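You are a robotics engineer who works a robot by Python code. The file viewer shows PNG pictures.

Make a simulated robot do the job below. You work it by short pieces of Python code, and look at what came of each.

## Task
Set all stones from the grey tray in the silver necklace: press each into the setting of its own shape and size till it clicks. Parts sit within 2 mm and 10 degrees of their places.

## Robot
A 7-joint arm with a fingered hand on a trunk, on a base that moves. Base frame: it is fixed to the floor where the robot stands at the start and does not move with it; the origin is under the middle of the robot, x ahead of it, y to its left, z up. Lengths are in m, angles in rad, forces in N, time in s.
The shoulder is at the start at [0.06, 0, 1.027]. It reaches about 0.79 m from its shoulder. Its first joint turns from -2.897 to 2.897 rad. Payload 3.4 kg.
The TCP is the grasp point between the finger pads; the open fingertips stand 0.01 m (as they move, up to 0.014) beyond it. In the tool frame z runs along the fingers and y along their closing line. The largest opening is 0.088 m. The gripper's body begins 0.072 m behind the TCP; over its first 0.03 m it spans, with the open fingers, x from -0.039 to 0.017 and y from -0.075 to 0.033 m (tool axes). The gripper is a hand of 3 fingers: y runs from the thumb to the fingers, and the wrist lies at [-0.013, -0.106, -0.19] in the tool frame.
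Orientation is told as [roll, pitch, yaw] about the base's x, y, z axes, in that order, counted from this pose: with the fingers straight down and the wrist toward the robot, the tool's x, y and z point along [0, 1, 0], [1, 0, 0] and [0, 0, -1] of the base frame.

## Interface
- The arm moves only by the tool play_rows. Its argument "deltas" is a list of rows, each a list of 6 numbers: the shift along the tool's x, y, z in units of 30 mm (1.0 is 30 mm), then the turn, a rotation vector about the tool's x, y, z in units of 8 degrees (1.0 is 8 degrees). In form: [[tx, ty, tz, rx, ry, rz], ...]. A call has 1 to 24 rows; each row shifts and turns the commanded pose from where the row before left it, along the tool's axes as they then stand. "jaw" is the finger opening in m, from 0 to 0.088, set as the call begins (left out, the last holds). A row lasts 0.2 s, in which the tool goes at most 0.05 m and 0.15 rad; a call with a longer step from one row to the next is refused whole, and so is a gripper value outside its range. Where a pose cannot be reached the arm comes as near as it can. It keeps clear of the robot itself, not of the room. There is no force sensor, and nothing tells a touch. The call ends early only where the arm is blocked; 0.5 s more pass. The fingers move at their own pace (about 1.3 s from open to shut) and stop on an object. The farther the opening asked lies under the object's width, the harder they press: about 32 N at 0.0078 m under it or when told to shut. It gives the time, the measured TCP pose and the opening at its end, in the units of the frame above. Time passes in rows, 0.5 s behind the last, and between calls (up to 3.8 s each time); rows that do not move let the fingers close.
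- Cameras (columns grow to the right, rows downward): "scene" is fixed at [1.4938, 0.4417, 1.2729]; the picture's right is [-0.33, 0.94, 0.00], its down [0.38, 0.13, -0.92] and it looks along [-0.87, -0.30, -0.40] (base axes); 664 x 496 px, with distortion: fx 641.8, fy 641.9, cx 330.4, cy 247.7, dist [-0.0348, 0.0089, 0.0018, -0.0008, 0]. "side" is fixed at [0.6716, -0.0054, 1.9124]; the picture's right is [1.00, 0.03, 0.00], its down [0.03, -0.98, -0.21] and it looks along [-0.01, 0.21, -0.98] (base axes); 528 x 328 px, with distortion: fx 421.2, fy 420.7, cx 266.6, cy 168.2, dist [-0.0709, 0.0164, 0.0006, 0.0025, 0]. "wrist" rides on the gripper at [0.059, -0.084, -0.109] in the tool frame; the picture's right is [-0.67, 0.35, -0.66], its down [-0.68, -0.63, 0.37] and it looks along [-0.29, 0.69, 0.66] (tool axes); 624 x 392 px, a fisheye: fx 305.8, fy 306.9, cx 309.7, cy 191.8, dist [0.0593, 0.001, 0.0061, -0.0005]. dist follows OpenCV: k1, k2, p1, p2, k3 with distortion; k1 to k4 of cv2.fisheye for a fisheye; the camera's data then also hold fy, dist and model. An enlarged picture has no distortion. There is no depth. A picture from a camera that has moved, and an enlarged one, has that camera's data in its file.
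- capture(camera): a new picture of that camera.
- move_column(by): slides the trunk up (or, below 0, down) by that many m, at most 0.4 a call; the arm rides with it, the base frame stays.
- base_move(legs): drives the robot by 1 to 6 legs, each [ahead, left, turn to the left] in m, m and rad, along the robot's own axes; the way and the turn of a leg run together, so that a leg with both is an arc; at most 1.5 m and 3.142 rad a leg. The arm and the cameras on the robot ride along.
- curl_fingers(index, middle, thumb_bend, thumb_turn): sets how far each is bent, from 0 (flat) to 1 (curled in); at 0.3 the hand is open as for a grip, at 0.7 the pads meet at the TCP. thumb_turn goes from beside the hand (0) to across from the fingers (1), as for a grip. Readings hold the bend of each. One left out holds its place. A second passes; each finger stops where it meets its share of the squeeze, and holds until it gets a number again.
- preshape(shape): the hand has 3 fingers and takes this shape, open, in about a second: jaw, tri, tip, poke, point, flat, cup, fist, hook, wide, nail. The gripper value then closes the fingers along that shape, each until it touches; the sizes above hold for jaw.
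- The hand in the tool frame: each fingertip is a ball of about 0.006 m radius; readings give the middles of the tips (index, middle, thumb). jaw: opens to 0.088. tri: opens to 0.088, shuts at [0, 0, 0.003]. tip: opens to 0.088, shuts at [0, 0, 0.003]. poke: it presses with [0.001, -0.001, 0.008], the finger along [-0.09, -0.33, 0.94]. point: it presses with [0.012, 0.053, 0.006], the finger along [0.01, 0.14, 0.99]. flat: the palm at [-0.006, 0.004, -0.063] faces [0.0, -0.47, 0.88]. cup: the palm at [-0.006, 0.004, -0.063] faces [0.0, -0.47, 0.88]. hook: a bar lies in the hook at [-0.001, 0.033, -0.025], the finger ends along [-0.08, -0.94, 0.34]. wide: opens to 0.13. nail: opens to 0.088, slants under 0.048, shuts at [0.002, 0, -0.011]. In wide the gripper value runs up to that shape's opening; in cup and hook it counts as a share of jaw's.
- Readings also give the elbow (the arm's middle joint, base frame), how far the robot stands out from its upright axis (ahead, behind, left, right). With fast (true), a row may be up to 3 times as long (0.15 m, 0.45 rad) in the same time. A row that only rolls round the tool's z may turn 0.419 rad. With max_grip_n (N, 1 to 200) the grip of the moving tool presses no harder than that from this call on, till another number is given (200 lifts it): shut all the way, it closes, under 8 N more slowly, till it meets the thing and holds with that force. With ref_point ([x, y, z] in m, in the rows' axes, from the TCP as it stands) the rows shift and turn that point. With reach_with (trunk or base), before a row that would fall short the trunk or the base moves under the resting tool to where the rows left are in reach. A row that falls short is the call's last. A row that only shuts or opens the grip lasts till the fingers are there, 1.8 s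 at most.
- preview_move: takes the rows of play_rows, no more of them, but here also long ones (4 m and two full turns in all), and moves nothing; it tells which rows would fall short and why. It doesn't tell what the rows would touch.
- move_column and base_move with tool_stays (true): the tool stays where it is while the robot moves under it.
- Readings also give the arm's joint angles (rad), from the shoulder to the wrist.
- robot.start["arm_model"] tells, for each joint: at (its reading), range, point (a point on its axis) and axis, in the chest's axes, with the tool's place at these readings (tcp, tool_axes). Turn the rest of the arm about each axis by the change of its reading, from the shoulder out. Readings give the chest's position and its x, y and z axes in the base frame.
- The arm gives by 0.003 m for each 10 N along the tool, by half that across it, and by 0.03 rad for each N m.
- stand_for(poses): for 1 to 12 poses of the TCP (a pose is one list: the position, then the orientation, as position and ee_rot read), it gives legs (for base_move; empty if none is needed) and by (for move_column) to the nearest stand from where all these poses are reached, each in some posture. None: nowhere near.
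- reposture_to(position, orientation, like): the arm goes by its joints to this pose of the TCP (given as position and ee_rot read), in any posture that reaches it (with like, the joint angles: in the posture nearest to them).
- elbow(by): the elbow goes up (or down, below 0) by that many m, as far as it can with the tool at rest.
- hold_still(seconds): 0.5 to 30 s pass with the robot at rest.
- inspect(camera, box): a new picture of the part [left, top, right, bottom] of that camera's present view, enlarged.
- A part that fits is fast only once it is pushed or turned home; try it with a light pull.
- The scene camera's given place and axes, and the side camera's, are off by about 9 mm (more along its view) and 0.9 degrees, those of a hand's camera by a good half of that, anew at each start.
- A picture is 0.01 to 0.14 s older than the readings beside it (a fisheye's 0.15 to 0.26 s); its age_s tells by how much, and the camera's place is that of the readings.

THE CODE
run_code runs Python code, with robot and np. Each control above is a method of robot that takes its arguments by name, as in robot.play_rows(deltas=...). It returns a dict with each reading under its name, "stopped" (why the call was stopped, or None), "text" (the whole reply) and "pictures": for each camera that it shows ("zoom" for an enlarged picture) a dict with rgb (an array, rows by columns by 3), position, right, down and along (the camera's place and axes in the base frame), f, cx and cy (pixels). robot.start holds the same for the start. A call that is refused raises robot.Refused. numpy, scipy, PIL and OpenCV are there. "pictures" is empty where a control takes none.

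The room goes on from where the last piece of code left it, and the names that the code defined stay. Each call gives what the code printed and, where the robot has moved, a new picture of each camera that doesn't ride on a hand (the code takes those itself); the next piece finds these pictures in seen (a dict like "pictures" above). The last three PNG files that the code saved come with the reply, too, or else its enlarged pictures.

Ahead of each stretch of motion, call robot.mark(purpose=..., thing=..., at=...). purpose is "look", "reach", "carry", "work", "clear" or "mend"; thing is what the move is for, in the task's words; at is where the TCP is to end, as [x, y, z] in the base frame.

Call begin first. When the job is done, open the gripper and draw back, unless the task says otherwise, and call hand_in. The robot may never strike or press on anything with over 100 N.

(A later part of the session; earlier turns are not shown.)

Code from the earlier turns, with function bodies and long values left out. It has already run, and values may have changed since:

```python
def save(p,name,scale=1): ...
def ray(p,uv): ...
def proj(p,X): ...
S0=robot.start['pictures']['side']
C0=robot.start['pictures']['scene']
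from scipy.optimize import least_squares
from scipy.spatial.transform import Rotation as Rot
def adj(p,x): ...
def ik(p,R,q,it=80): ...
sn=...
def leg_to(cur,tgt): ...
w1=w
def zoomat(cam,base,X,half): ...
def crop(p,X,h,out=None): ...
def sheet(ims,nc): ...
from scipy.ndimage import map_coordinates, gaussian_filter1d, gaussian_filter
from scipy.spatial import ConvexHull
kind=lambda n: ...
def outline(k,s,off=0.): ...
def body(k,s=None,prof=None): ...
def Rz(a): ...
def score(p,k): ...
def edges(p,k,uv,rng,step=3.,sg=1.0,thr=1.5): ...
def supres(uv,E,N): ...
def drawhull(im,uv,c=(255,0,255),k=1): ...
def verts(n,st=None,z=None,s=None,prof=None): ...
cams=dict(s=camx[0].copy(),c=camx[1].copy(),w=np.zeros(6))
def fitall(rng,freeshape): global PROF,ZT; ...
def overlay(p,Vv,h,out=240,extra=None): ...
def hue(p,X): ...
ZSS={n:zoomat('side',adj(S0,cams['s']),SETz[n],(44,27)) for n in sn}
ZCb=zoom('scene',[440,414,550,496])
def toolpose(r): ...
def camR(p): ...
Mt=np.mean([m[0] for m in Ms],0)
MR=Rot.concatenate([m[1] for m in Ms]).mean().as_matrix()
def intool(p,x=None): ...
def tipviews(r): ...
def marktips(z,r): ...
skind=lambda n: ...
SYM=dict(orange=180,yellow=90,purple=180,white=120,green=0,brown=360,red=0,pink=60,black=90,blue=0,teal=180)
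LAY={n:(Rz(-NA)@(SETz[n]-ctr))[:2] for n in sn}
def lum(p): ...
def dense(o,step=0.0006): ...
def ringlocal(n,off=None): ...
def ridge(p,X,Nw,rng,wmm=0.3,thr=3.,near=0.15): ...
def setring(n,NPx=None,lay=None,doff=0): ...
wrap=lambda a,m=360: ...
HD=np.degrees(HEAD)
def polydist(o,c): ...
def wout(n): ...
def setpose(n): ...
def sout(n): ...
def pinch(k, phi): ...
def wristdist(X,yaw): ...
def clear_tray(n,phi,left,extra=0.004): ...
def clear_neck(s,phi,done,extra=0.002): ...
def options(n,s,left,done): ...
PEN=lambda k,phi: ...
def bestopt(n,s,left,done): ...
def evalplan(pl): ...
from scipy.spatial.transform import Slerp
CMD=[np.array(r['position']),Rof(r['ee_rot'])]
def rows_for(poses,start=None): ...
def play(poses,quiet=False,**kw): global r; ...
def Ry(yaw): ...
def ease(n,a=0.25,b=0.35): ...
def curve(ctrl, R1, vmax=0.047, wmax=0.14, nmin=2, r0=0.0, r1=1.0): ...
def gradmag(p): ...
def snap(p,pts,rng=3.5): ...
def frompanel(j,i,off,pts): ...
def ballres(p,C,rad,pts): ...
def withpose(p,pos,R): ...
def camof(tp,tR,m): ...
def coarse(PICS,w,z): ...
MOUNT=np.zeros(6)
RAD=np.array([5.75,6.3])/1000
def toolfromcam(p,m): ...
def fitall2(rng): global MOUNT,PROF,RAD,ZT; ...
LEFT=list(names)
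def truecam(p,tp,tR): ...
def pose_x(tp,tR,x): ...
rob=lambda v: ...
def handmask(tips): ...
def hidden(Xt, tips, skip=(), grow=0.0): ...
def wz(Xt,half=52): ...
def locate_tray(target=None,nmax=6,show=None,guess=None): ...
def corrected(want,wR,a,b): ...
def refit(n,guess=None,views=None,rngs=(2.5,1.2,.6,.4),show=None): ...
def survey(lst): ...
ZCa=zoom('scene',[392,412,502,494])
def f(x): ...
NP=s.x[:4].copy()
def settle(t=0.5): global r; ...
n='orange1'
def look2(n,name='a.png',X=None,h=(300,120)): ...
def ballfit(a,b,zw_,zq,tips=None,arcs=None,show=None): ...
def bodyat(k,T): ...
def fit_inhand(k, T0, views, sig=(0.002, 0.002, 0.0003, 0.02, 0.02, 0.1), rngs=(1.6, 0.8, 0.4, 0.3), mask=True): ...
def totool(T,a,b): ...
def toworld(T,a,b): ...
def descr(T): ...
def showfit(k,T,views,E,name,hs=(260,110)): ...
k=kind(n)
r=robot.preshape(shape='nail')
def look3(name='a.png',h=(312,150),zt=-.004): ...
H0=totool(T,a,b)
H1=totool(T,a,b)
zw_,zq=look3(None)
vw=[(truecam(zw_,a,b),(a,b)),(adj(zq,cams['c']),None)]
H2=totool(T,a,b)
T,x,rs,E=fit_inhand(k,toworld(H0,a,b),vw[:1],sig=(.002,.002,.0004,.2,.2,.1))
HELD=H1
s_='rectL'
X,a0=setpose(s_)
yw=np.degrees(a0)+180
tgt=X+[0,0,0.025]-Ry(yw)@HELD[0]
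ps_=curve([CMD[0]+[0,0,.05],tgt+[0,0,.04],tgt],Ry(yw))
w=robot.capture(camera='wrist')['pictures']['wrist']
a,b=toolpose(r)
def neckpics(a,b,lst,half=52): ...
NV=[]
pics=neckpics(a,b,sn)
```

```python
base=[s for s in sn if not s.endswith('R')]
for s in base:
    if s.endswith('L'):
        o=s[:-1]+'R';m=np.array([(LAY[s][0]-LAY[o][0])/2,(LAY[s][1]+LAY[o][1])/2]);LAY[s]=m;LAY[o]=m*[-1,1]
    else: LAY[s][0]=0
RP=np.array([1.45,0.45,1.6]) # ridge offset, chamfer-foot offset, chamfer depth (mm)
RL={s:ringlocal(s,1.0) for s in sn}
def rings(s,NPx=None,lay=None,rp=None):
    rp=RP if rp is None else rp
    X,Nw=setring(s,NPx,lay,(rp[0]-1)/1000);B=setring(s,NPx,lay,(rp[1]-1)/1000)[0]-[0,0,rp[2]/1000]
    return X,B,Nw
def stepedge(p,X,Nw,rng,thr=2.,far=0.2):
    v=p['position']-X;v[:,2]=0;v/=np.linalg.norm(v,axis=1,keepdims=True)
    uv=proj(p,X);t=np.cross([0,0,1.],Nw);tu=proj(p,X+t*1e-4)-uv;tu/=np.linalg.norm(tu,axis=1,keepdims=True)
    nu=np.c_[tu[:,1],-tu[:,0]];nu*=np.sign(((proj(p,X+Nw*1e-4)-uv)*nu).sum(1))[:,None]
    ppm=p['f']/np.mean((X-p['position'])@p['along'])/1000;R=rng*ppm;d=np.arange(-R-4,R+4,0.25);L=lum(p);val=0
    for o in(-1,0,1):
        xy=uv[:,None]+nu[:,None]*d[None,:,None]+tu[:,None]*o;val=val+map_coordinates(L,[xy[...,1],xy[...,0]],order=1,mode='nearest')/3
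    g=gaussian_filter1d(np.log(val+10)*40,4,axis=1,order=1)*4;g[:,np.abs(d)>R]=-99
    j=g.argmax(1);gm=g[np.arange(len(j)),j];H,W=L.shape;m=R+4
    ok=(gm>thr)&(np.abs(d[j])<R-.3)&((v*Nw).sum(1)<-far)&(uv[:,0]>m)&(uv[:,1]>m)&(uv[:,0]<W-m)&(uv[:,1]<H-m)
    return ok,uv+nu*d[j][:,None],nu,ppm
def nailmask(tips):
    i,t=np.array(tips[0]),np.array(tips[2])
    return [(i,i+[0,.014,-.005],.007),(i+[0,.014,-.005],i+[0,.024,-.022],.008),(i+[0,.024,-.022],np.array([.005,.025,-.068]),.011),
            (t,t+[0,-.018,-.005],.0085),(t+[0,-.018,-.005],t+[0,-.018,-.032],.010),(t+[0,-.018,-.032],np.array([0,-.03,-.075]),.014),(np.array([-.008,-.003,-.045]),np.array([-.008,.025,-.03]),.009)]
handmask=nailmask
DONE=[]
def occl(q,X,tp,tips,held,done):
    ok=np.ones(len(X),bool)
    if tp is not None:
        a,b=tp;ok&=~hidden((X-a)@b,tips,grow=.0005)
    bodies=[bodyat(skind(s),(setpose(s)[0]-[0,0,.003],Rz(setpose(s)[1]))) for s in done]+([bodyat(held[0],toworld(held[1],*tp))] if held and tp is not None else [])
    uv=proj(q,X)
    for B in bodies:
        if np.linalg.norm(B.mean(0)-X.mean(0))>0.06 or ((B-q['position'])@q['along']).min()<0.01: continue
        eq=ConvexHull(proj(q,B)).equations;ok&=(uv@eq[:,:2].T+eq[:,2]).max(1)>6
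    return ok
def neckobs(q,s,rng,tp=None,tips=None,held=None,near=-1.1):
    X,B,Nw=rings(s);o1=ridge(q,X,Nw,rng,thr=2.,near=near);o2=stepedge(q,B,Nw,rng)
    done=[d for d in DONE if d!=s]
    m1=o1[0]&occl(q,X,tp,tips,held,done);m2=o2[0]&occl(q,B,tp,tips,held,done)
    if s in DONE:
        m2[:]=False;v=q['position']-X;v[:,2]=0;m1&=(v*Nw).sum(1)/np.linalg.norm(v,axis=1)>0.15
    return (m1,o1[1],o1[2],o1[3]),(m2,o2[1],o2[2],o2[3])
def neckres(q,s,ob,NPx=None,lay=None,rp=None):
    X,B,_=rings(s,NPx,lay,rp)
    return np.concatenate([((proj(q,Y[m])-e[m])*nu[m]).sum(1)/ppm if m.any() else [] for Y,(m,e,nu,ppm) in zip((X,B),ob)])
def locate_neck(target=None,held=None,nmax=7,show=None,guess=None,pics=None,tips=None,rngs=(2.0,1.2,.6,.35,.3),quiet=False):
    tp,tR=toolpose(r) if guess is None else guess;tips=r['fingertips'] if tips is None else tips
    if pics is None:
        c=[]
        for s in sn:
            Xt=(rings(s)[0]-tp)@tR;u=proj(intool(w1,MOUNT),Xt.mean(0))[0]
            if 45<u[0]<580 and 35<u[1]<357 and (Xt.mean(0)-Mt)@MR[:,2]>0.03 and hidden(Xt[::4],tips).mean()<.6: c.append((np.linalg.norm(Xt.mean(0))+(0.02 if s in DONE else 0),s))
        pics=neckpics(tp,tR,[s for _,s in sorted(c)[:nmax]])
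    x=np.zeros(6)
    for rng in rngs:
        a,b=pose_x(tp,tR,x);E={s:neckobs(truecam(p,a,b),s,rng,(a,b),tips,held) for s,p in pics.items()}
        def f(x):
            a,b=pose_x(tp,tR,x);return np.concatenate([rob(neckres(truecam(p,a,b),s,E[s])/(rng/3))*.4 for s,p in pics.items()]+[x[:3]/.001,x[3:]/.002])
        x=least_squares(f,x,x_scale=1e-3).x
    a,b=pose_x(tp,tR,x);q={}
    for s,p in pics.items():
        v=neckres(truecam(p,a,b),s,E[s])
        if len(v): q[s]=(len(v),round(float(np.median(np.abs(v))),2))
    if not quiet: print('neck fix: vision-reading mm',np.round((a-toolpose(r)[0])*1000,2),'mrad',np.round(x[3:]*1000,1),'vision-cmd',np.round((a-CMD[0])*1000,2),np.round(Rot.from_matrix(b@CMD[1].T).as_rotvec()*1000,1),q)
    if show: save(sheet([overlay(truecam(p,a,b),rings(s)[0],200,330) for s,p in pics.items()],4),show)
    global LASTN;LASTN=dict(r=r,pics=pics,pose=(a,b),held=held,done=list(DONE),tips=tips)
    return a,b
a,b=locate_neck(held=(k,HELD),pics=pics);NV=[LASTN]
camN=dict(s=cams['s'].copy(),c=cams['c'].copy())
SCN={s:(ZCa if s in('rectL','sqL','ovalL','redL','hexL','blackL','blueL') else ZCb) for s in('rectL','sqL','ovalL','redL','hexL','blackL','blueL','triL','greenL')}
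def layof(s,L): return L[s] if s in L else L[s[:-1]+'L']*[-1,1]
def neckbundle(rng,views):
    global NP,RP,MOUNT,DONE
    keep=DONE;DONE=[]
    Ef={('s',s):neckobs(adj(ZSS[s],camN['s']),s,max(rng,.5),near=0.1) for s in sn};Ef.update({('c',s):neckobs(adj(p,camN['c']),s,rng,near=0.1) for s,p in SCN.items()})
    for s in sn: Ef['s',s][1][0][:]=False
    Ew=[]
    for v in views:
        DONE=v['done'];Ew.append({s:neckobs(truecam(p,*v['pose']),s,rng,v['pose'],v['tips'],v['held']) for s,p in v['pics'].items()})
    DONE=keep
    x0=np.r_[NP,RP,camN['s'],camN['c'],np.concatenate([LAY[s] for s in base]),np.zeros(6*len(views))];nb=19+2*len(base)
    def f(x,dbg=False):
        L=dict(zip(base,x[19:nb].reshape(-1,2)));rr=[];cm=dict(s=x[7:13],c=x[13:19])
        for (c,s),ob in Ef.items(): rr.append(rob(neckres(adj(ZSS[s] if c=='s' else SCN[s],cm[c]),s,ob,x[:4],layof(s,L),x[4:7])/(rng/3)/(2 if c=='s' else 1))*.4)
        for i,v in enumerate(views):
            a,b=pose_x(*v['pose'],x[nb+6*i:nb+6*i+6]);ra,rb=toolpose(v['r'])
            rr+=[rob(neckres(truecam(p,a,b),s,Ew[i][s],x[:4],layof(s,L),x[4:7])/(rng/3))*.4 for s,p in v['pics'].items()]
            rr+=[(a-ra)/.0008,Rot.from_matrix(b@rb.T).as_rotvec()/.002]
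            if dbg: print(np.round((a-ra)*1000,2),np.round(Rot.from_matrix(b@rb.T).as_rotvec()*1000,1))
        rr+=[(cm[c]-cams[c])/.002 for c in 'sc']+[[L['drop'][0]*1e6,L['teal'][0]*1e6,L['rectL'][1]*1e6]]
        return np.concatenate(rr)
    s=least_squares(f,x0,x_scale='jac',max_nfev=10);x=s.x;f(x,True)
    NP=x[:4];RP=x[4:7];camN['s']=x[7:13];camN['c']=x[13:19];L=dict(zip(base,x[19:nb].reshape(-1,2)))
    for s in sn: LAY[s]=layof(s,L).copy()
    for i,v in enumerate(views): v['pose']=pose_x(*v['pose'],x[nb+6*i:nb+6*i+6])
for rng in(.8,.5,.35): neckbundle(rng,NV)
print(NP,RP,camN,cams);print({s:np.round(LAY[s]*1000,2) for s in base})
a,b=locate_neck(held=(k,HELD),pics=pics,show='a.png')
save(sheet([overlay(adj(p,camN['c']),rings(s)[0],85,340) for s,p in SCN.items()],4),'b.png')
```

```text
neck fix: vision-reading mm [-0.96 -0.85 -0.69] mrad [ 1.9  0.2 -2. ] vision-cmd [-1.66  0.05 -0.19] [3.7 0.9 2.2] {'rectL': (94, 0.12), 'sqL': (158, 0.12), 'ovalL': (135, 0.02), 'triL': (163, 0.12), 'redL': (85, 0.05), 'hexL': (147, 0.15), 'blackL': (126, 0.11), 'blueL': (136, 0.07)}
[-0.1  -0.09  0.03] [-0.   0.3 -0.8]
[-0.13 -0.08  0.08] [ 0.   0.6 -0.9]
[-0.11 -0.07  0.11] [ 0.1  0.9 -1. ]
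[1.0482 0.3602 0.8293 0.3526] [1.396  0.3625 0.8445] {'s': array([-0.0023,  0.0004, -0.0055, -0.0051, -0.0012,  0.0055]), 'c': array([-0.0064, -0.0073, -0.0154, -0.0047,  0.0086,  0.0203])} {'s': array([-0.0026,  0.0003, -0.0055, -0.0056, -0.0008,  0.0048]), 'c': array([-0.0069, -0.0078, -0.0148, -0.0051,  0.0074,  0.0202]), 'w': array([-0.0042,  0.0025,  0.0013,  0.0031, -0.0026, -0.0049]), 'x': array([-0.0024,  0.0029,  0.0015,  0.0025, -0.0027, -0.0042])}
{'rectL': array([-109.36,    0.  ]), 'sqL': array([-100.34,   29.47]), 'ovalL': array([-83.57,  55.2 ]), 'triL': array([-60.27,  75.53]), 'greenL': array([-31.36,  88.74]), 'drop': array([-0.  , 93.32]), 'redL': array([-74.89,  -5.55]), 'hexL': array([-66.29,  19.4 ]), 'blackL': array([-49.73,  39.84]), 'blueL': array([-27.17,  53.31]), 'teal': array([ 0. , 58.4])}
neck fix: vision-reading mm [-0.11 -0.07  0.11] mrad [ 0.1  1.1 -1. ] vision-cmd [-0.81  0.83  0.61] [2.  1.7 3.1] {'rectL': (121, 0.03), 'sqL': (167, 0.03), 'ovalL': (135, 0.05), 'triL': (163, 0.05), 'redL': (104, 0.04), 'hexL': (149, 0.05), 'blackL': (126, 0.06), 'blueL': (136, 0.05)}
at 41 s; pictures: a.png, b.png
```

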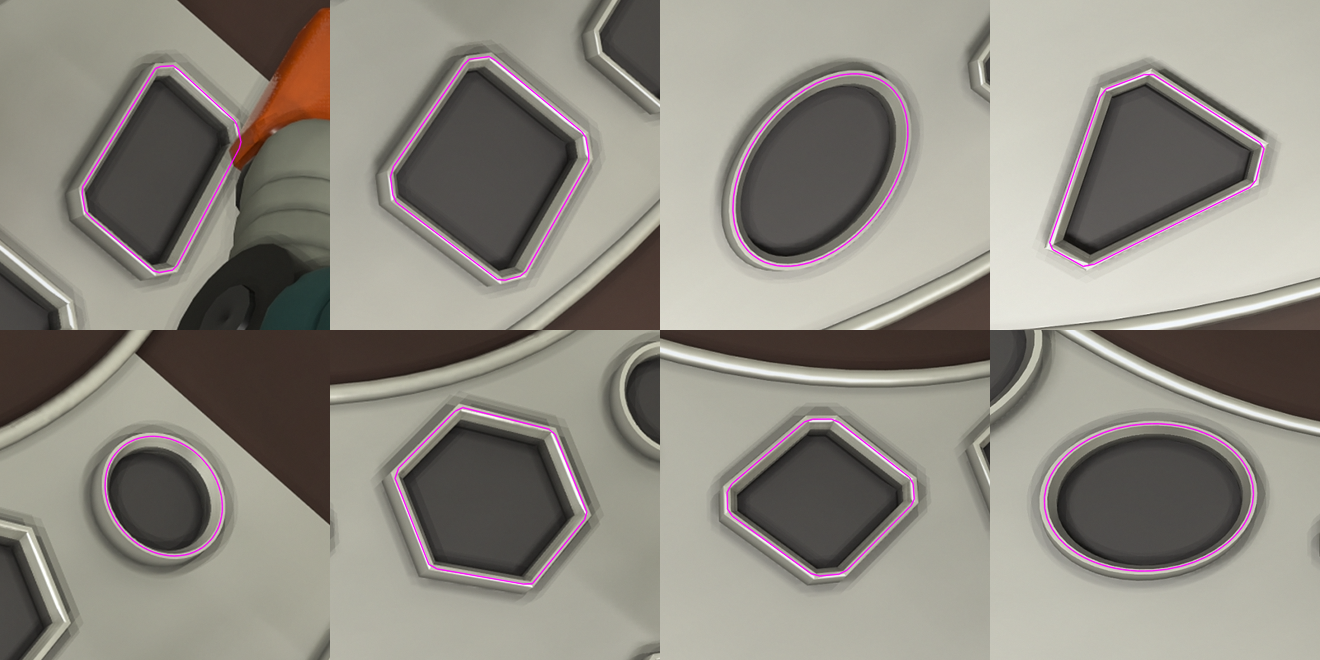

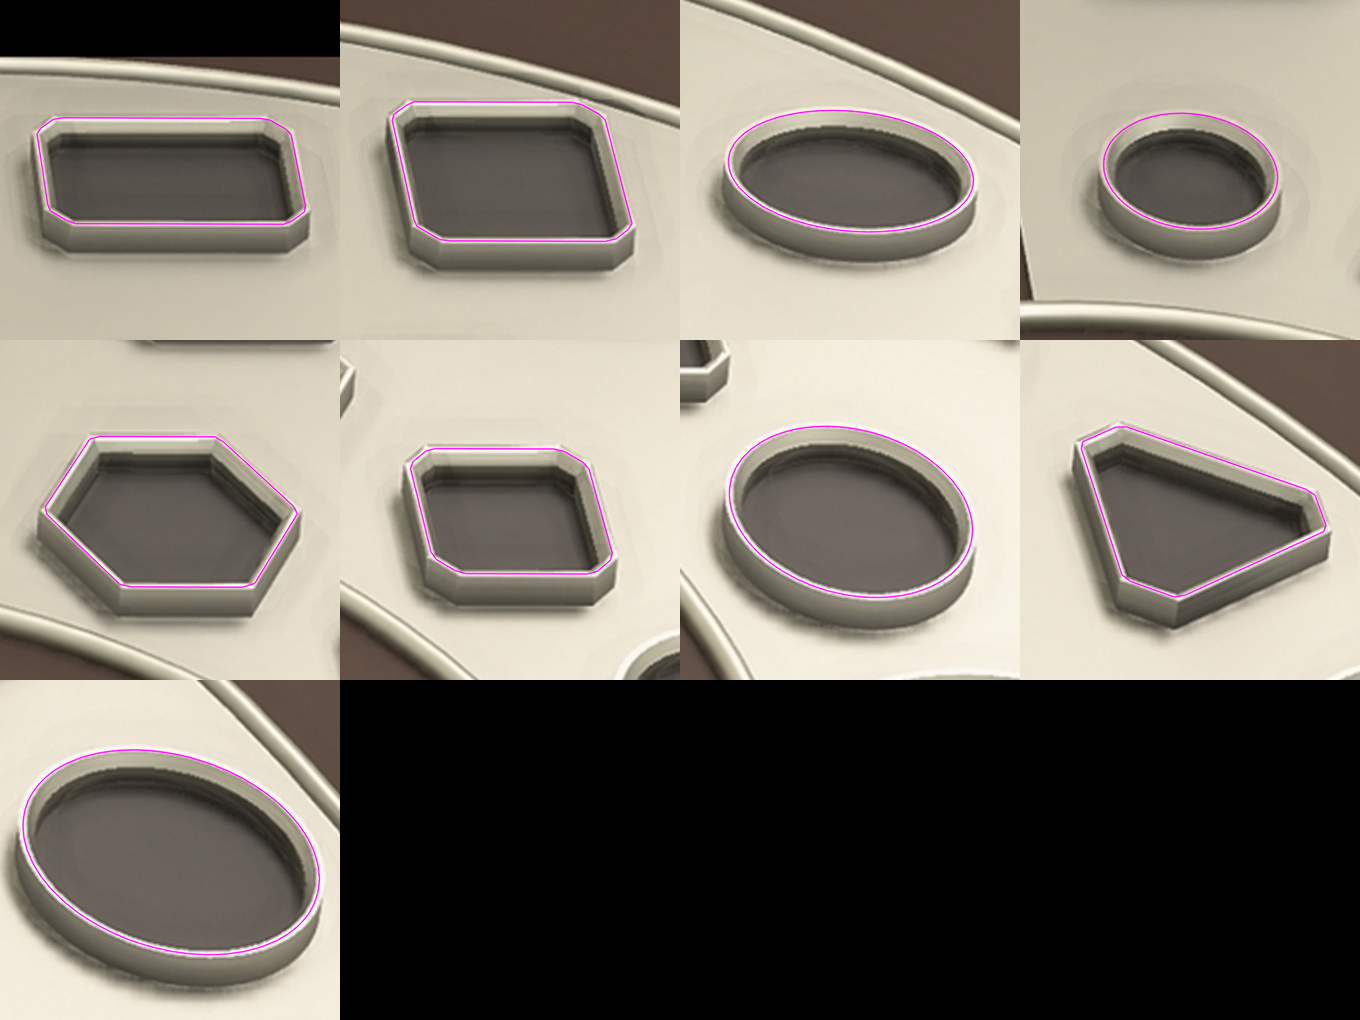

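```python
def inhand(k,H,a,b,scene=None,side=None,sig=(.001,.001,.0005,.12,.12,.08),show=None,starts=((0,0,0),(4,0,0),(-4,0,0),(0,0,3),(0,0,-3))):
    zw_=wz(H[0]+[0,0,-.004]);vw=[(truecam(zw_,a,b),(a,b))];X=toworld(H,a,b)[0]+[0,0,.004];hs=[260]
    if scene is not None:
        u=proj(adj(C0,scene),X)[0]
        if 15<u[0]<649 and 10<u[1]<486: vw.append((adj(zoomat('scene',adj(C0,scene),X,(55,41)),scene),None));hs.append(3850*0.02/np.linalg.norm(X-C0['position']))
    if side is not None: vw.append((adj(zoomat('side',adj(S0,side),X,(44,27)),side),None));hs.append(45)
    best=None;T0=toworld(H,a,b);piv=np.array([0,0,.0055])
    for st in starts:
        if st[2] and not SYM[k]: continue
        dR=Rot.from_rotvec(np.radians(st[0])*b[:,1]+np.radians(st[2])*b[:,2]).as_matrix();Ts=(T0[0]+T0[1]@piv-dR@T0[1]@piv,dR@T0[1])
        T,x,rs,E=fit_inhand(k,Ts,vw,sig=sig,rngs=(1.6,1.0,.6,.4,.3,.3))
        sc=sum(np.exp(-(supres(proj(q,bodyat(k,T)),e,nn)/ppm/.08)**2).sum() for (q,_),(e,nn,ppm) in zip(vw,E))
        if best is None or sc>best[0]: best=(sc,T,rs,E)
    sc,T,rs,E=best;Hn=totool(T,a,b);print('in hand:',descr(Hn),rs,round(sc))
    if show: showfit(k,T,vw,E,show,hs)
    return Hn
def placepose(s,H,b,dz,level=1.0):
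    # tool pose that puts the held stone's base centre dz above the rim top of setting s
    k=skind(s);X,a0=setpose(s);Rs=b@H[1];z=Rs[:,2];ax=np.cross(z,[0,0,1.]);Rl=Rot.from_rotvec(ax*level).as_matrix();Rs=Rl@Rs
    dy=np.radians(wrap(np.degrees(a0-np.arctan2(Rs[1,0],Rs[0,0])),SYM[k])) if SYM[k] else 0
    wR=Rz(dy)@Rl@b;return X+[0,0,dz]-wR@H[0],wR
def report(s,H,a,b):
    k=skind(s);X,a0=setpose(s);T=toworld(H,a,b);d=Rz(-NP[3])@(T[0]-X)
    print('stone vs',s,'mm',np.round(d*1000,2),'tilt',np.round(np.degrees(Rz(-NP[3])@T[1][:,2])[:2],1),'yaw',round(wrap(np.degrees(np.arctan2(T[1][1,0],T[1][0,0])-a0),SYM[k]),1) if SYM[k] else 0)
Hw=inhand(k,HELD,a,b)
HELD=inhand(k,HELD,a,b,scene=camN['c'],sig=(.001,.001,.001,.12,.12,.08),show='a.png');report(s_,HELD,a,b)
want,wR=placepose(s_,HELD,b,0.002);tp_,tR_=corrected(want,wR,a,b)
play(curve([tp_+[0,0,.008],tp_],tR_,vmax=.012));settle()
a,b=locate_neck(held=(k,HELD));NV.append(LASTN)
Hw=inhand(k,HELD,a,b)
HELD=inhand(k,HELD,a,b,scene=camN['c'],sig=(.001,.001,.001,.12,.12,.08),show='b.png');report(s_,HELD,a,b)
```

```text
in hand: base mm [ 0.72 -0.76 -1.26] tilt(x,y) deg [ 9.2 -1.2] yaw -179.5 [(133, 0.12)] 46
in hand: base mm [ 0.38 -0.1  -0.58] tilt(x,y) deg [ 9.9 -0.5] yaw 179.8 [(140, 0.1), (82, 0.04)] 103
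stone vs rectL mm [-1.91  0.15 24.15] tilt [9.9 0.3] yaw -0.1
t 42.3 pos [0.9466 0.3207 0.8308] err mm [ 0.5 -0.8  0.7] rot mrad [ 3.  3. -1.] gap 0.0159 tips [0.0025, 0.0141, -0.0108] [0.0013, -0.0147, -0.0122]  {"joints allow a turn about the tool's z of": [0.0, 0.0]}
neck fix: vision-reading mm [-1.15  0.94  0.46] mrad [0.2 0.  0.4] vision-cmd [-0.59  0.38  0.97] [6.3 3.2 0.6] {'rectL': (42, 0.03), 'sqL': (122, 0.03), 'redL': (104, 0.05), 'hexL': (148, 0.05), 'ovalL': (135, 0.05), 'blackL': (126, 0.07), 'triL': (160, 0.06)}
in hand: base mm [-0.92 -0.36 -0.83] tilt(x,y) deg [15.  -0.7] yaw 179.7 [(103, 0.08)] 43
in hand: base mm [-0.66 -0.42 -0.94] tilt(x,y) deg [21.   1.2] yaw 179.1 [(111, 0.09), (91, 0.06)] 98
stone vs rectL mm [-1.03 -0.18  2.54] tilt [11.6 -1.9] yaw -0.6
at 43 s; pictures: scene, side, a.png, b.png
```

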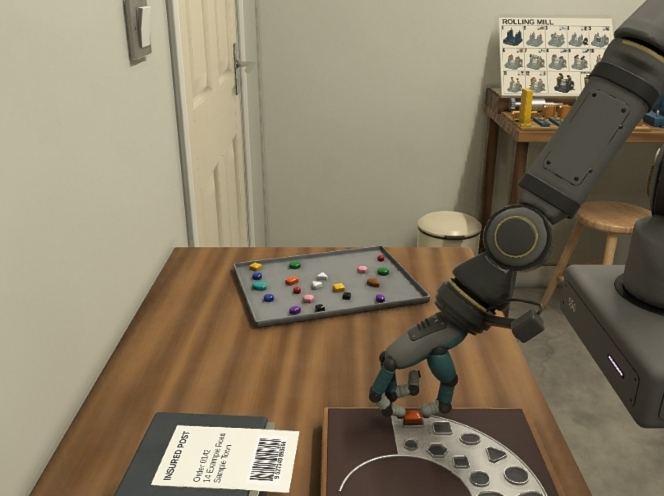

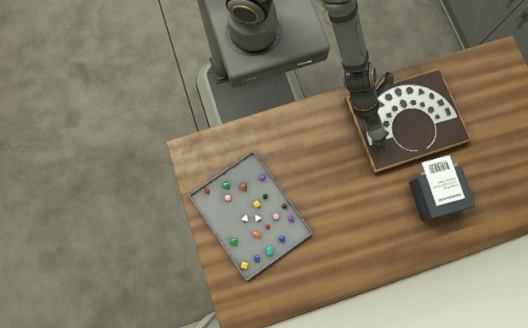

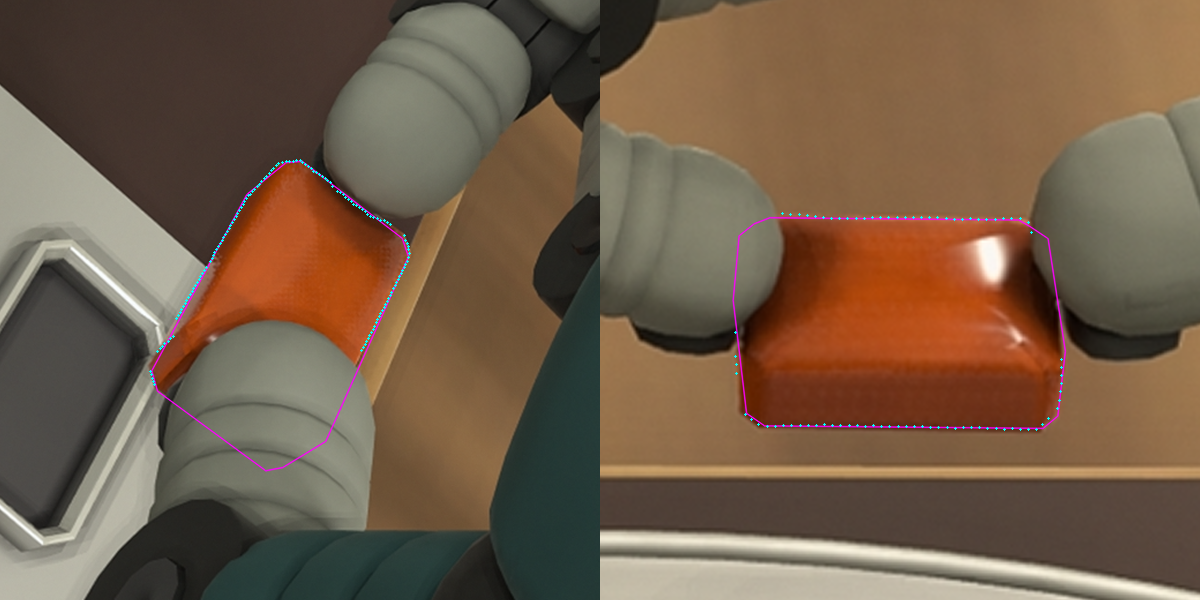

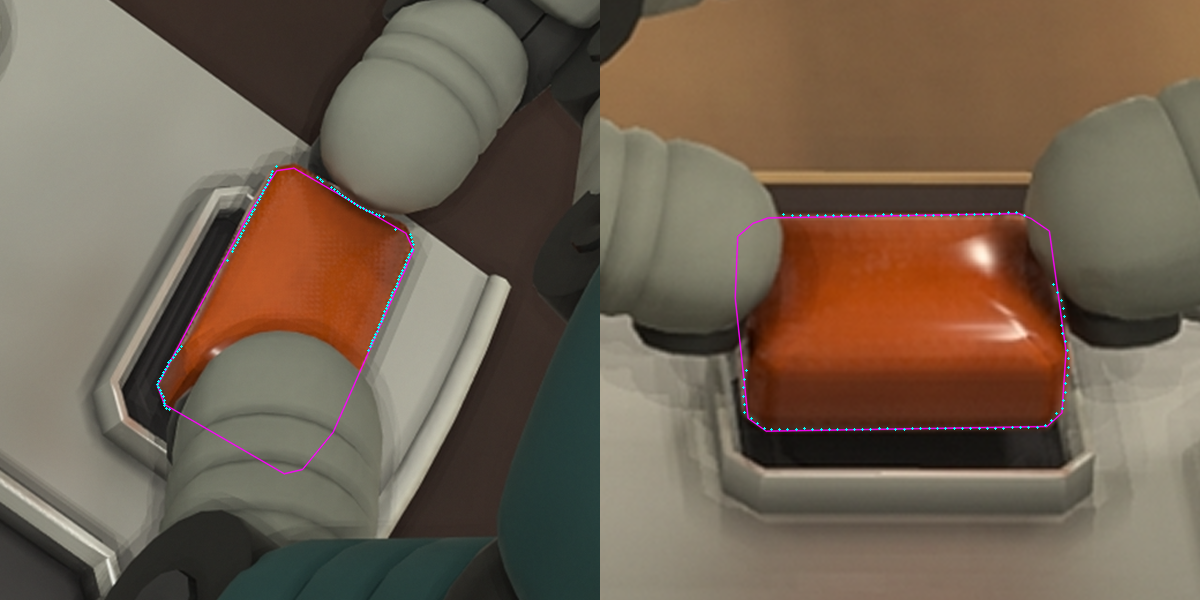

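```python
robot.mark(purpose='work',thing='orange rectangular stone into its setting',at=[float(v) for v in CMD[0]-[0,0,.006]])
p0=CMD[0]+Rz(NP[3])@[0.0002,0.0001,0]
play([(p0-[0,0,dz],CMD[1]) for dz in(.002,.004,.0055,.0062)]);settle();print(r['joint angles'])
a,b=locate_neck(held=(k,HELD))
X,a0=setpose(s_);Hg=totool((X-[0,0,.0027],Rz(a0)),a,b)
H3=inhand(k,Hg,a,b,scene=camN['c'],sig=(.001,.001,.001,.12,.12,.08),show='b.png');report(s_,H3,a,b)
```

```text
t 43.8 pos [0.9457 0.3222 0.8249] err mm [-0.6  0.6  1. ] rot mrad [6. 2. 0.] gap 0.0164 tips [0.003, 0.0134, -0.0109] [0.0013, -0.0147, -0.0122]  {"joints allow a turn about the tool's z of": [0.0, 0.0]}
[-0.892, 0.4, -0.344, 2.204, 1.072, -0.113, -0.429]
neck fix: vision-reading mm [-0.37 -0.09  0.88] mrad [-0.4  0.5  0.1] vision-cmd [-0.86  0.49  1.58] [6.1 2.8 0.3] {'rectL': (38, 0.05), 'sqL': (106, 0.03), 'redL': (104, 0.04), 'hexL': (147, 0.07), 'ovalL': (136, 0.05), 'blackL': (126, 0.08), 'triL': (160, 0.04)}
in hand: base mm [ 1.28 -1.1  -1.98] tilt(x,y) deg [-1.7 -2.2] yaw -176.0 [(121, 0.09), (70, 0.04)] 101
stone vs rectL mm [ 0.68  0.77 -1.68] tilt [-11.5   1.4] yaw 3.7
at 44 s; pictures: scene, side, b.png
```

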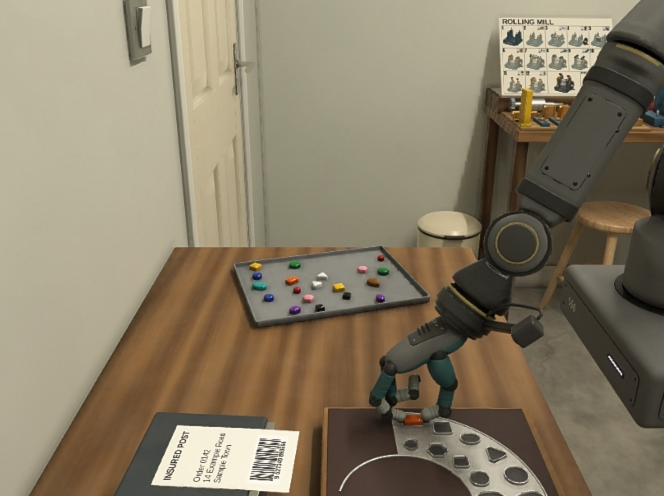

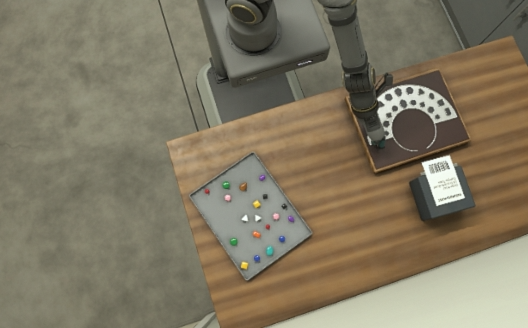

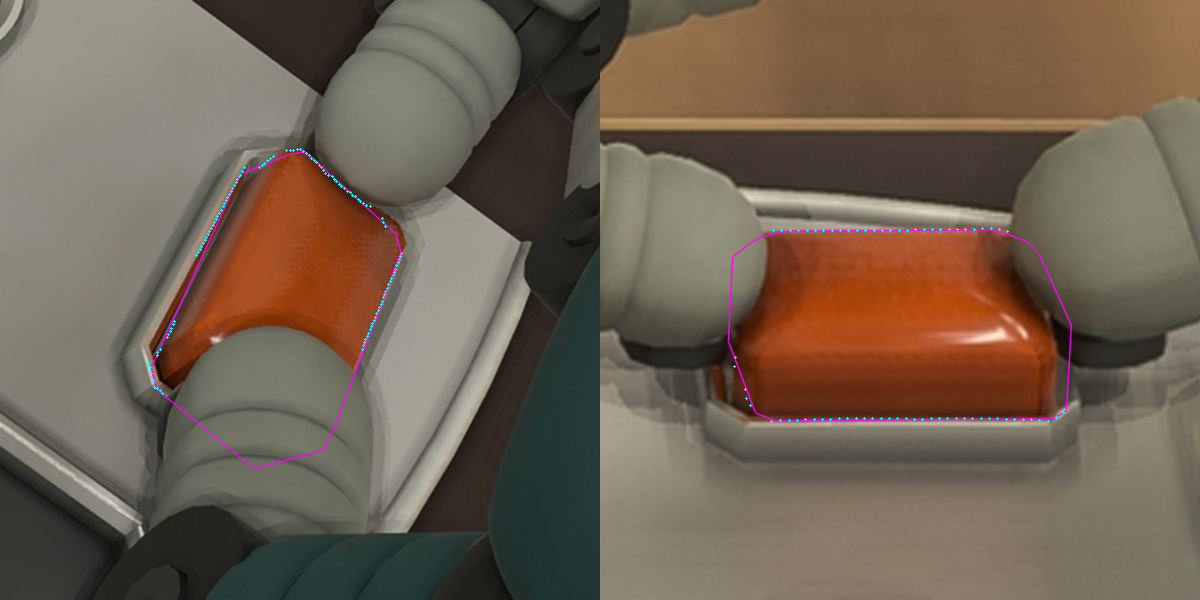

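```python
def seated(s,a=None,b=None,show=None,z0=-.0025,usew=True,side=False,sigt=.03):
    k=skind(s);X,a0=setpose(s);vw=[];hs=[]
    if a is not None and usew: vw.append((truecam(wz((X+[0,0,.002]-a)@b),a,b),(a,b)));hs.append(260)
    u=proj(adj(C0,camN['c']),X)[0]
    if u[1]<490: vw.append((adj(zoomat('scene',adj(C0,camN['c']),X,(55,41)),camN['c']),None));hs.append(110)
    if side: vw.append((adj(zoomat('side',adj(S0,camN['s']),X,(44,27)),camN['s']),None));hs.append(45)
    x=np.array([0,0,z0,0,0,0.]);T=lambda x:(X+x[:3],Rot.from_rotvec(x[3:]).as_matrix()@Rz(a0));sig=np.array([.0002,.0002,.01,sigt,sigt,.02])
    for rng in(1.3,.7,.4,.3):
        E=[]
        for q,tp in vw:
            Vv=bodyat(k,T(x));ppm=q['f']/((Vv.mean(0)-q['position'])@q['along'])/1000;uv=proj(q,Vv)
            e,nn=edges(q,k,uv,max(2,rng*ppm),step=3,sg=1.3,thr=1.)
            if len(e):
                ok=(uv@nn.T).argmax(0)>=len(Vv)//4
                if a is not None:
                    d=ray(q,e)
                    if tp is not None: ok&=~hidden((q['position']+d*np.linalg.norm(Vv.mean(0)-q['position'])-a)@b,r['fingertips'],skip=(0,1,2,6),grow=-.001)
                    for i in(0,2):
                        v=a+b@np.array(r['fingertips'][i])-q['position'];ok&=np.linalg.norm(v-d*(d@v)[:,None],axis=1)>RAD[i//2]+.0003
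                e,nn=e[ok],nn[ok]
            E.append((e,nn,ppm))
        f=lambda x:np.concatenate([rob(supres(proj(q,bodyat(k,T(x))),e,nn)/ppm/(rng/3))*.35 for (q,_),(e,nn,ppm) in zip(vw,E)]+[(x-[0,0,z0,0,0,0])/sig])
        x=least_squares(f,x,x_scale=[1e-3]*3+[.05]*3).x
    rs=[(len(e),round(float(np.median(np.abs(supres(proj(q,bodyat(k,T(x))),e,nn)/ppm))),2) if len(e) else None) for (q,_),(e,nn,ppm) in zip(vw,E)]
    print('seated',s,'mm',np.round(Rz(-NP[3])@x[:3]*1000,2),'rot deg',np.round(np.degrees(Rz(-NP[3])@x[3:]),1),rs)
    if show: showfit(k,T(x),vw,E,show,hs)
    return x
x=seated(s_,a,b,show='a.png')
```

```text
seated rectL mm [-0.04  0.   -2.12] rot deg [-0.   0.1  0.2] [(60, 0.05), (33, 0.05)]
at 44 s; pictures: a.png
```

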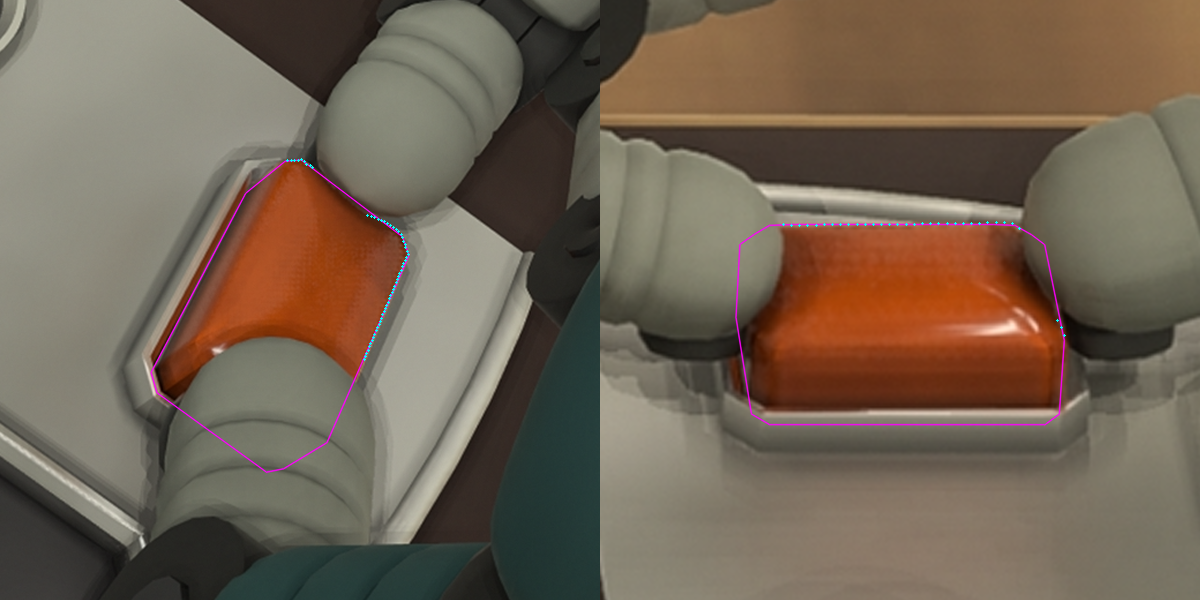

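```python
p0=CMD[0].copy()
play([(p0-[0,0,dz],CMD[1]) for dz in(.0005,.0015,.0025,.003)],max_grip_n=12);settle()
a,b=locate_neck(held=(k,totool((X-[0,0,.0025],Rz(a0)),a,b)));print(r['finger_gap'],r['fingertips'])
x=seated(s_,a,b,show='a.png')
```

```text
t 45.1 pos [0.9459 0.3221 0.8245] err mm [-0.4  0.5  3.6] rot mrad [1. 0. 1.] gap 0.0159 tips [0.002, 0.0129, -0.011] [0.0013, -0.0147, -0.0122]  {"joints allow a turn about the tool's z of": [0.0, 0.0]}
neck fix: vision-reading mm [-0.4  -0.09  0.91] mrad [ 0.4  0.4 -0.3] vision-cmd [-0.8   0.39  4.52] [1.2 0.6 1. ] {'rectL': (34, 0.04), 'sqL': (105, 0.03), 'redL': (104, 0.04), 'hexL': (146, 0.06), 'ovalL': (137, 0.05), 'blackL': (126, 0.07), 'triL': (161, 0.05)}
0.0159 [[0.002, 0.0129, -0.011], [-0.0069, -0.002, -0.0483], [0.0013, -0.0147, -0.0122]]
seated rectL mm [-0.04 -0.04 -2.11] rot deg [ 0.1 -0.4 -0.1] [(53, 0.03), (32, 0.05)]
at 46 s; pictures: scene, side, a.png
```

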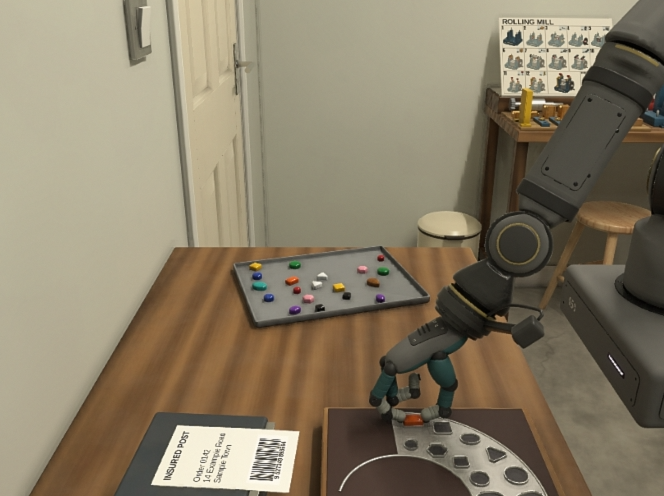

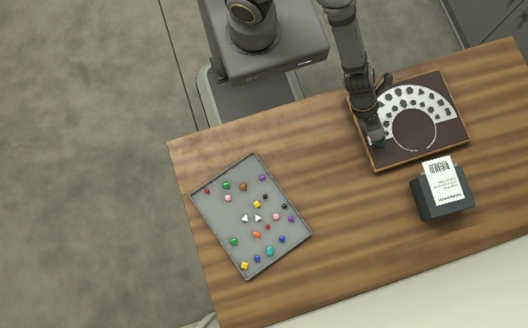

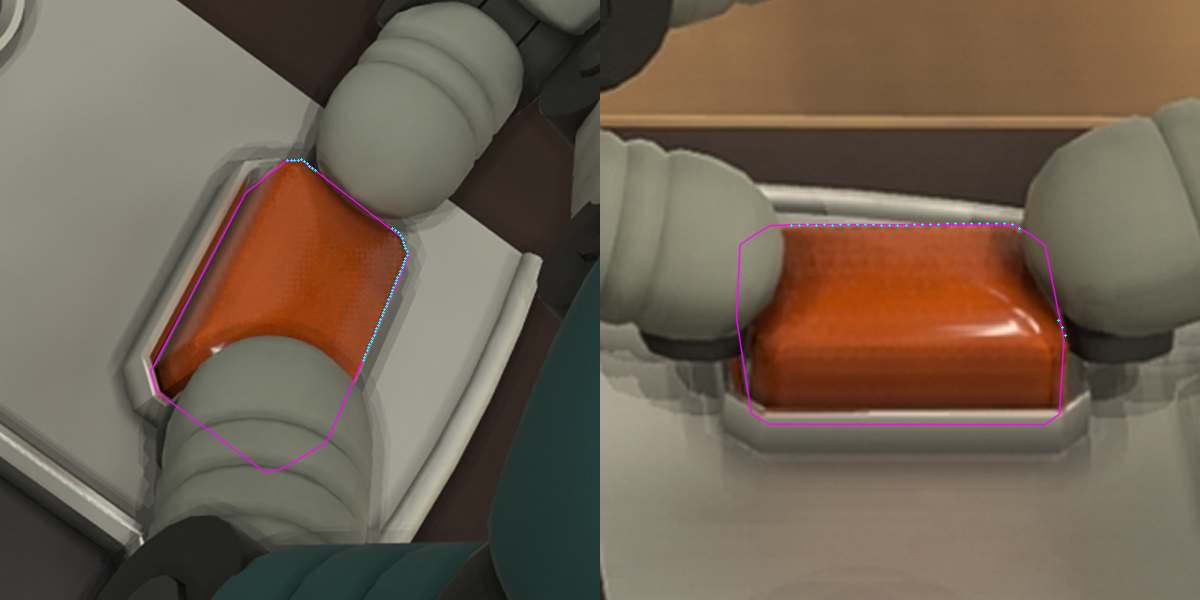

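```python
import matplotlib
```

```text
Traceback (most recent call last):
  File "code49", line 2, in <module>
    import matplotlib
ModuleNotFoundError: No module named 'matplotlib'
at 46 s; pictures: none, as the robot has not moved
```

```python
dz=np.arange(0,4.01,0.1)
rows_=[]
views=[(truecam(LASTN['pics'][s],*LASTN['pose']),s) for s in('sqL','redL','hexL','ovalL','blackL')]+[(adj(ZCa,camN['c']),s) for s in('rectL','sqL','hexL')]
for q,s in views:
    X_,B,Nw=rings(s);v=q['position']-B;v[:,2]=0;v/=np.linalg.norm(v,axis=1,keepdims=True);m=(v*Nw).sum(1)<-.8
    pr=[]
    for d in dz:
        Y=B[m].copy();Y[:,2]=NP[2]-d/1000;uv=proj(q,Y);pr.append(map_coordinates(lum(q),[uv[:,1],uv[:,0]],order=1).mean())
    print(s,' '.join('%2d'%p for p in pr))
print('    ',' '.join('%2d'%(d*10) for d in dz))
q,s=views[0];q2,s2=views[1]
im=np.hstack([crop(q,setpose(s)[0],150,700),crop(q2,setpose(s2)[0],110,700)]);save(np.clip(im.astype(float)*2.2,0,255).astype(np.uint8),'a.png')
```

```text
sqL 54 54 53 53 53 52 50 43 33 26 23 23 23 22 22 21 21 20 19 18 18 17 17 16 16 15 13 11 10 10 11 12 13 14 14 15 15 16 16 17 18
redL 72 72 72 72 72 73 73 67 52 37 29 29 29 29 28 28 27 26 25 24 24 22 21 20 19 19 18 17 16 16 16 17 18 18 19 20 20 21 22 22 23
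hexL 57 57 57 56 55 55 54 50 44 36 30 29 28 28 28 27 26 26 25 25 24 23 22 21 20 19 18 16 15 13 13 14 16 18 19 19 19 20 20 20 21
ovalL 61 61 61 62 62 60 56 49 41 36 34 33 32 32 32 31 30 29 29 28 27 26 25 25 24 22 21 21 21 22 22 23 23 23 23 23 23 24 24 25 25
blackL 59 59 59 58 54 45 34 27 25 24 24 24 23 22 22 21 20 20 19 18 18 17 16 15 13 11 10 10 11 12 14 16 17 17 17 18 18 18 19 20 20
rectL 74 74 73 73 71 69 66 61 52 43 36 30 29 29 28 27 25 23 21 19 18 17 16 18 20 22 24 26 27 27 26 26 26 26 26 27 27 28 29 30 30
sqL 75 75 75 74 72 70 65 60 50 39 34 31 30 29 29 27 25 23 21 20 18 18 18 19 21 23 24 25 26 26 26 26 27 28 28 29 30 30 31 32 32
hexL 75 75 75 73 72 69 67 63 58 48 38 34 29 30 30 27 24 23 21 20 18 18 17 18 20 21 22 22 22 23 23 24 25 27 27 28 29 30 31 32 33
      0  1  2  3  4  5  6  7  8  9 10 11 12 13 14 15 16 17 18 19 20 21 22 23 24 25 26 27 28 29 30 31 32 33 34 35 36 37 38 39 40
at 46 s; pictures: a.png
```

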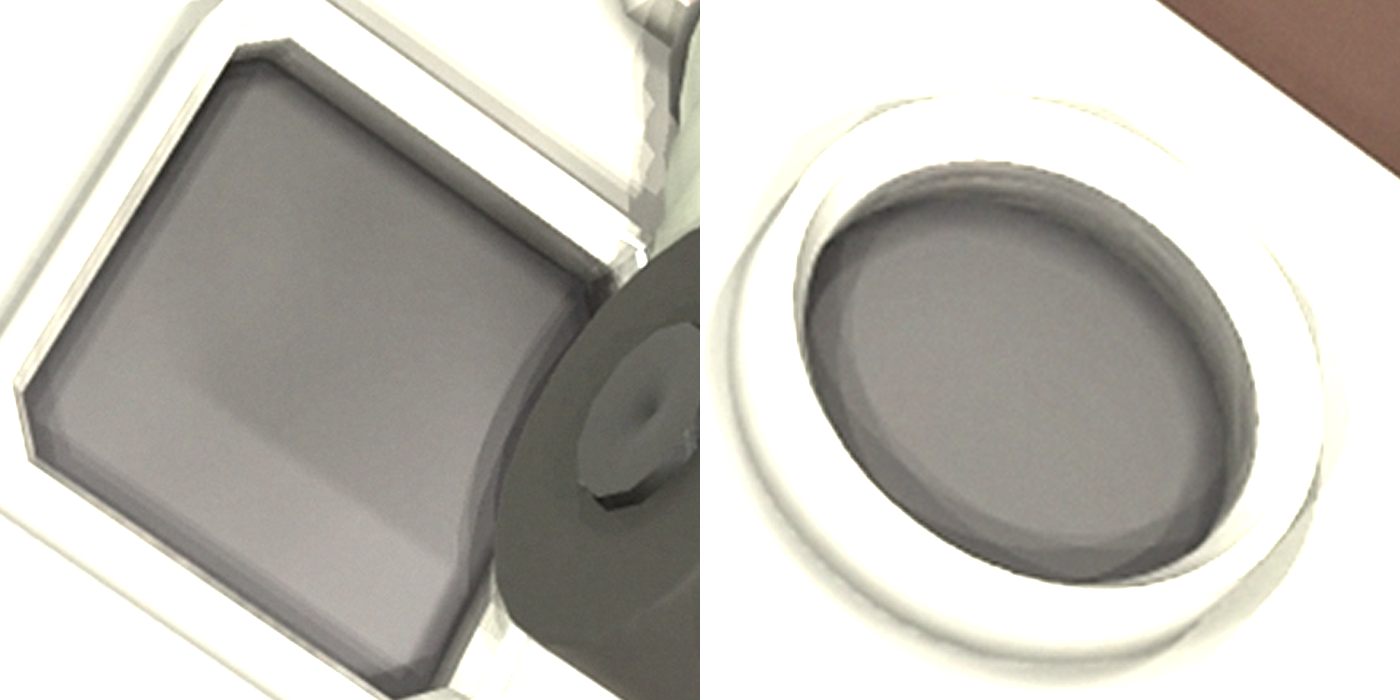

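```python
X,a0=setpose(s_);wR=Ry(np.degrees(a0)+180)
OFFN=np.array([-0.0007,0.0005,0.0007])
want=X+[0,0,0.0035]-wR@[0.002,0,0]
tp_=want-OFFN
robot.mark(purpose='work',thing='press the orange rectangular stone till it clicks',at=[float(v) for v in want-[0,0,.004]])
p0=CMD[0].copy();Rm=Slerp([0,1],Rot.from_matrix([CMD[1],wR]))
play([(p0+[0,0,.003],CMD[1]),(p0+[0,0,.004],CMD[1]),(np.r_[(p0[:2]+tp_[:2])/2,tp_[2]-.002],Rm(.5).as_matrix()),(tp_,wR)],jaw=0.021)
x=seated(s_)
play([(tp_,wR)],jaw=0.0,max_grip_n=8);settle()
a,b=locate_neck(held=(k,totool((X-[0,0,.0025],Rz(a0)),*toolpose(r))));print(r['finger_gap'],r['fingertips'],(a-X)*1000)
x=seated(s_,a,b,show='a.png')
```

```text
t 47.1 pos [0.944  0.3221 0.8335] err mm [-0.4  0.8  1.4] rot mrad [2. 3. 0.] gap 0.0211 tips [0.0021, 0.0168, -0.0108] [0.0019, -0.0174, -0.0111]  {"joints allow a turn about the tool's z of": [2.793, 0.0]}
seated rectL mm [ 0.01  0.05 -2.13] rot deg [0.6 0.2 0.1] [(58, 0.03)]
t 48.9 pos [0.9439 0.3221 0.8332] err mm [-0.5  0.8  1.1] rot mrad [1. 5. 0.] gap 0.0 tips [0.0027, 0.0018, -0.0107] [0.0018, -0.0055, -0.0116]  {"joints allow a turn about the tool's z of": [2.793, 0.0]}
neck fix: vision-reading mm [ 0.07 -0.03 -0.76] mrad [-1.1 -0.7  1. ] vision-cmd [-0.41  0.78  0.2 ] [0.3 4.1 1.2] {'sqL': (163, 0.03), 'redL': (104, 0.05), 'hexL': (149, 0.04), 'ovalL': (135, 0.05), 'blackL': (126, 0.06), 'triL': (162, 0.05), 'blueL': (138, 0.04)}
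0.0 [[0.007, 0.0001, -0.0105], [-0.0079, -0.0022, -0.0451], [0.0012, -0.0063, -0.0108]] [-1.5864 -0.4061  3.003 ]
seated rectL mm [ 0.01  0.07 -2.58] rot deg [-0.5  0.1  0.1] [(0, None), (17, 0.04)]
at 49 s; pictures: scene, side, a.png
```

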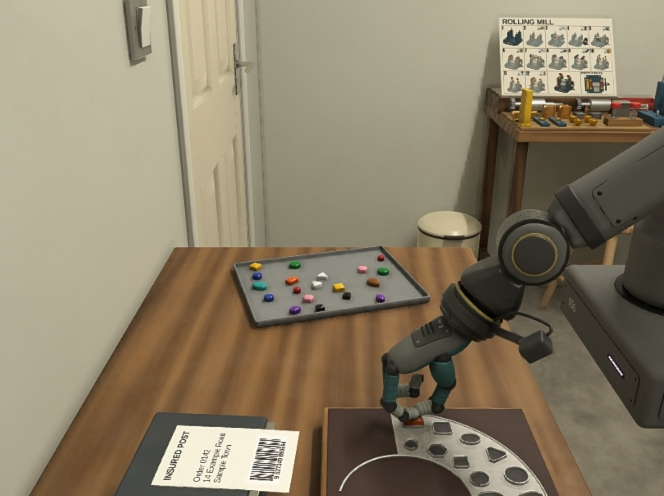

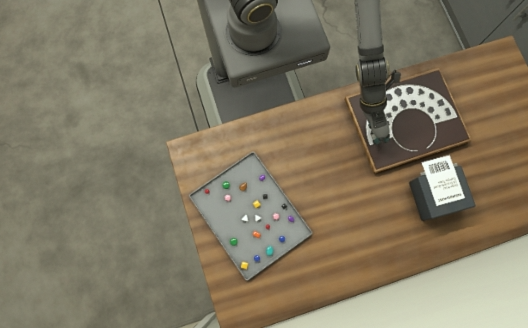

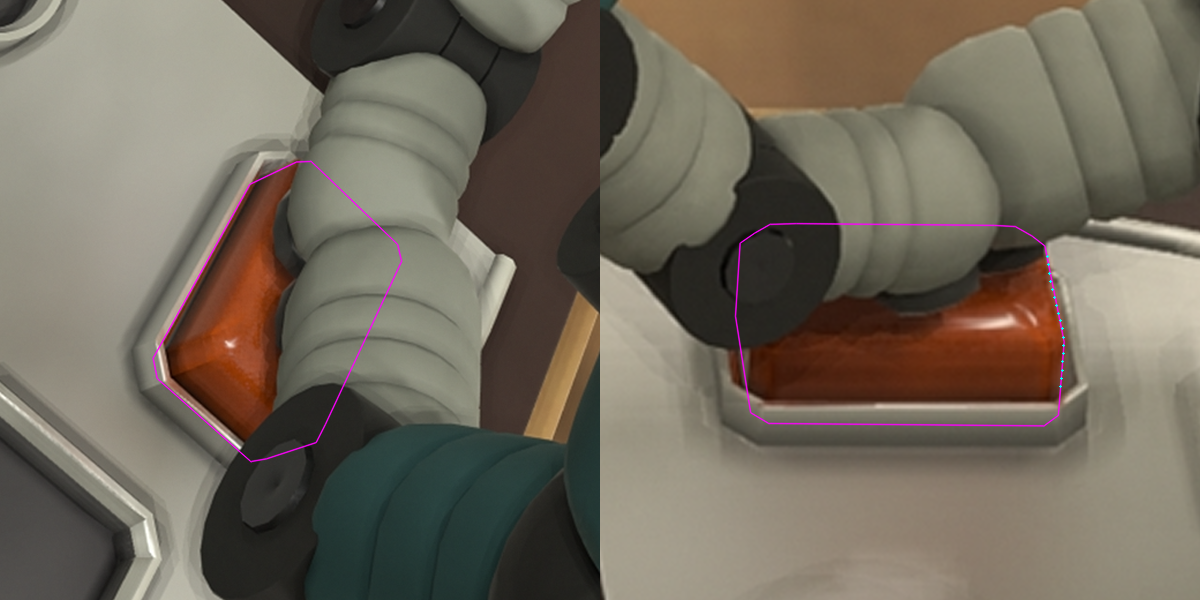

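```python
p0=CMD[0].copy()
play([(p0-[0,0,dz],CMD[1]) for dz in(0,0,.001,.0025,.004,.005)],jaw=0.0035);settle()
a,b=locate_neck(held=(k,totool((X-[0,0,.0025],Rz(a0)),*toolpose(r))));print(r['finger_gap'],r['fingertips'],(a-X)*1000)
x=seated(s_,a,b,show='a.png')
```

```text
t 51.6 pos [0.9447 0.3219 0.8299] err mm [0.3 0.6 2.8] rot mrad [0. 2. 0.] gap 0.0044 tips [0.0029, 0.0081, -0.0102] [0.0021, -0.0079, -0.0121]  {"joints allow a turn about the tool's z of": [2.793, 0.0]}
neck fix: vision-reading mm [-1.07  0.12  0.32] mrad [ 1.7 -0.5  0. ] vision-cmd [-0.55  0.54  3.38] [-0.5 -0.2  1.2] {'rectL': (40, 0.0), 'sqL': (148, 0.03), 'redL': (104, 0.05), 'hexL': (148, 0.05), 'ovalL': (135, 0.05), 'blackL': (126, 0.06), 'triL': (163, 0.05)}
0.0038 [[0.0029, 0.0081, -0.0102], [-0.0067, -0.0037, -0.0406], [0.0021, -0.0079, -0.0121]] [-1.7281 -0.6517  1.1792]
seated rectL mm [ 0.05  0.03 -2.11] rot deg [-0.7  0.1  0.1] [(9, 0.01), (20, 0.05)]
at 52 s; pictures: scene, side, a.png
```

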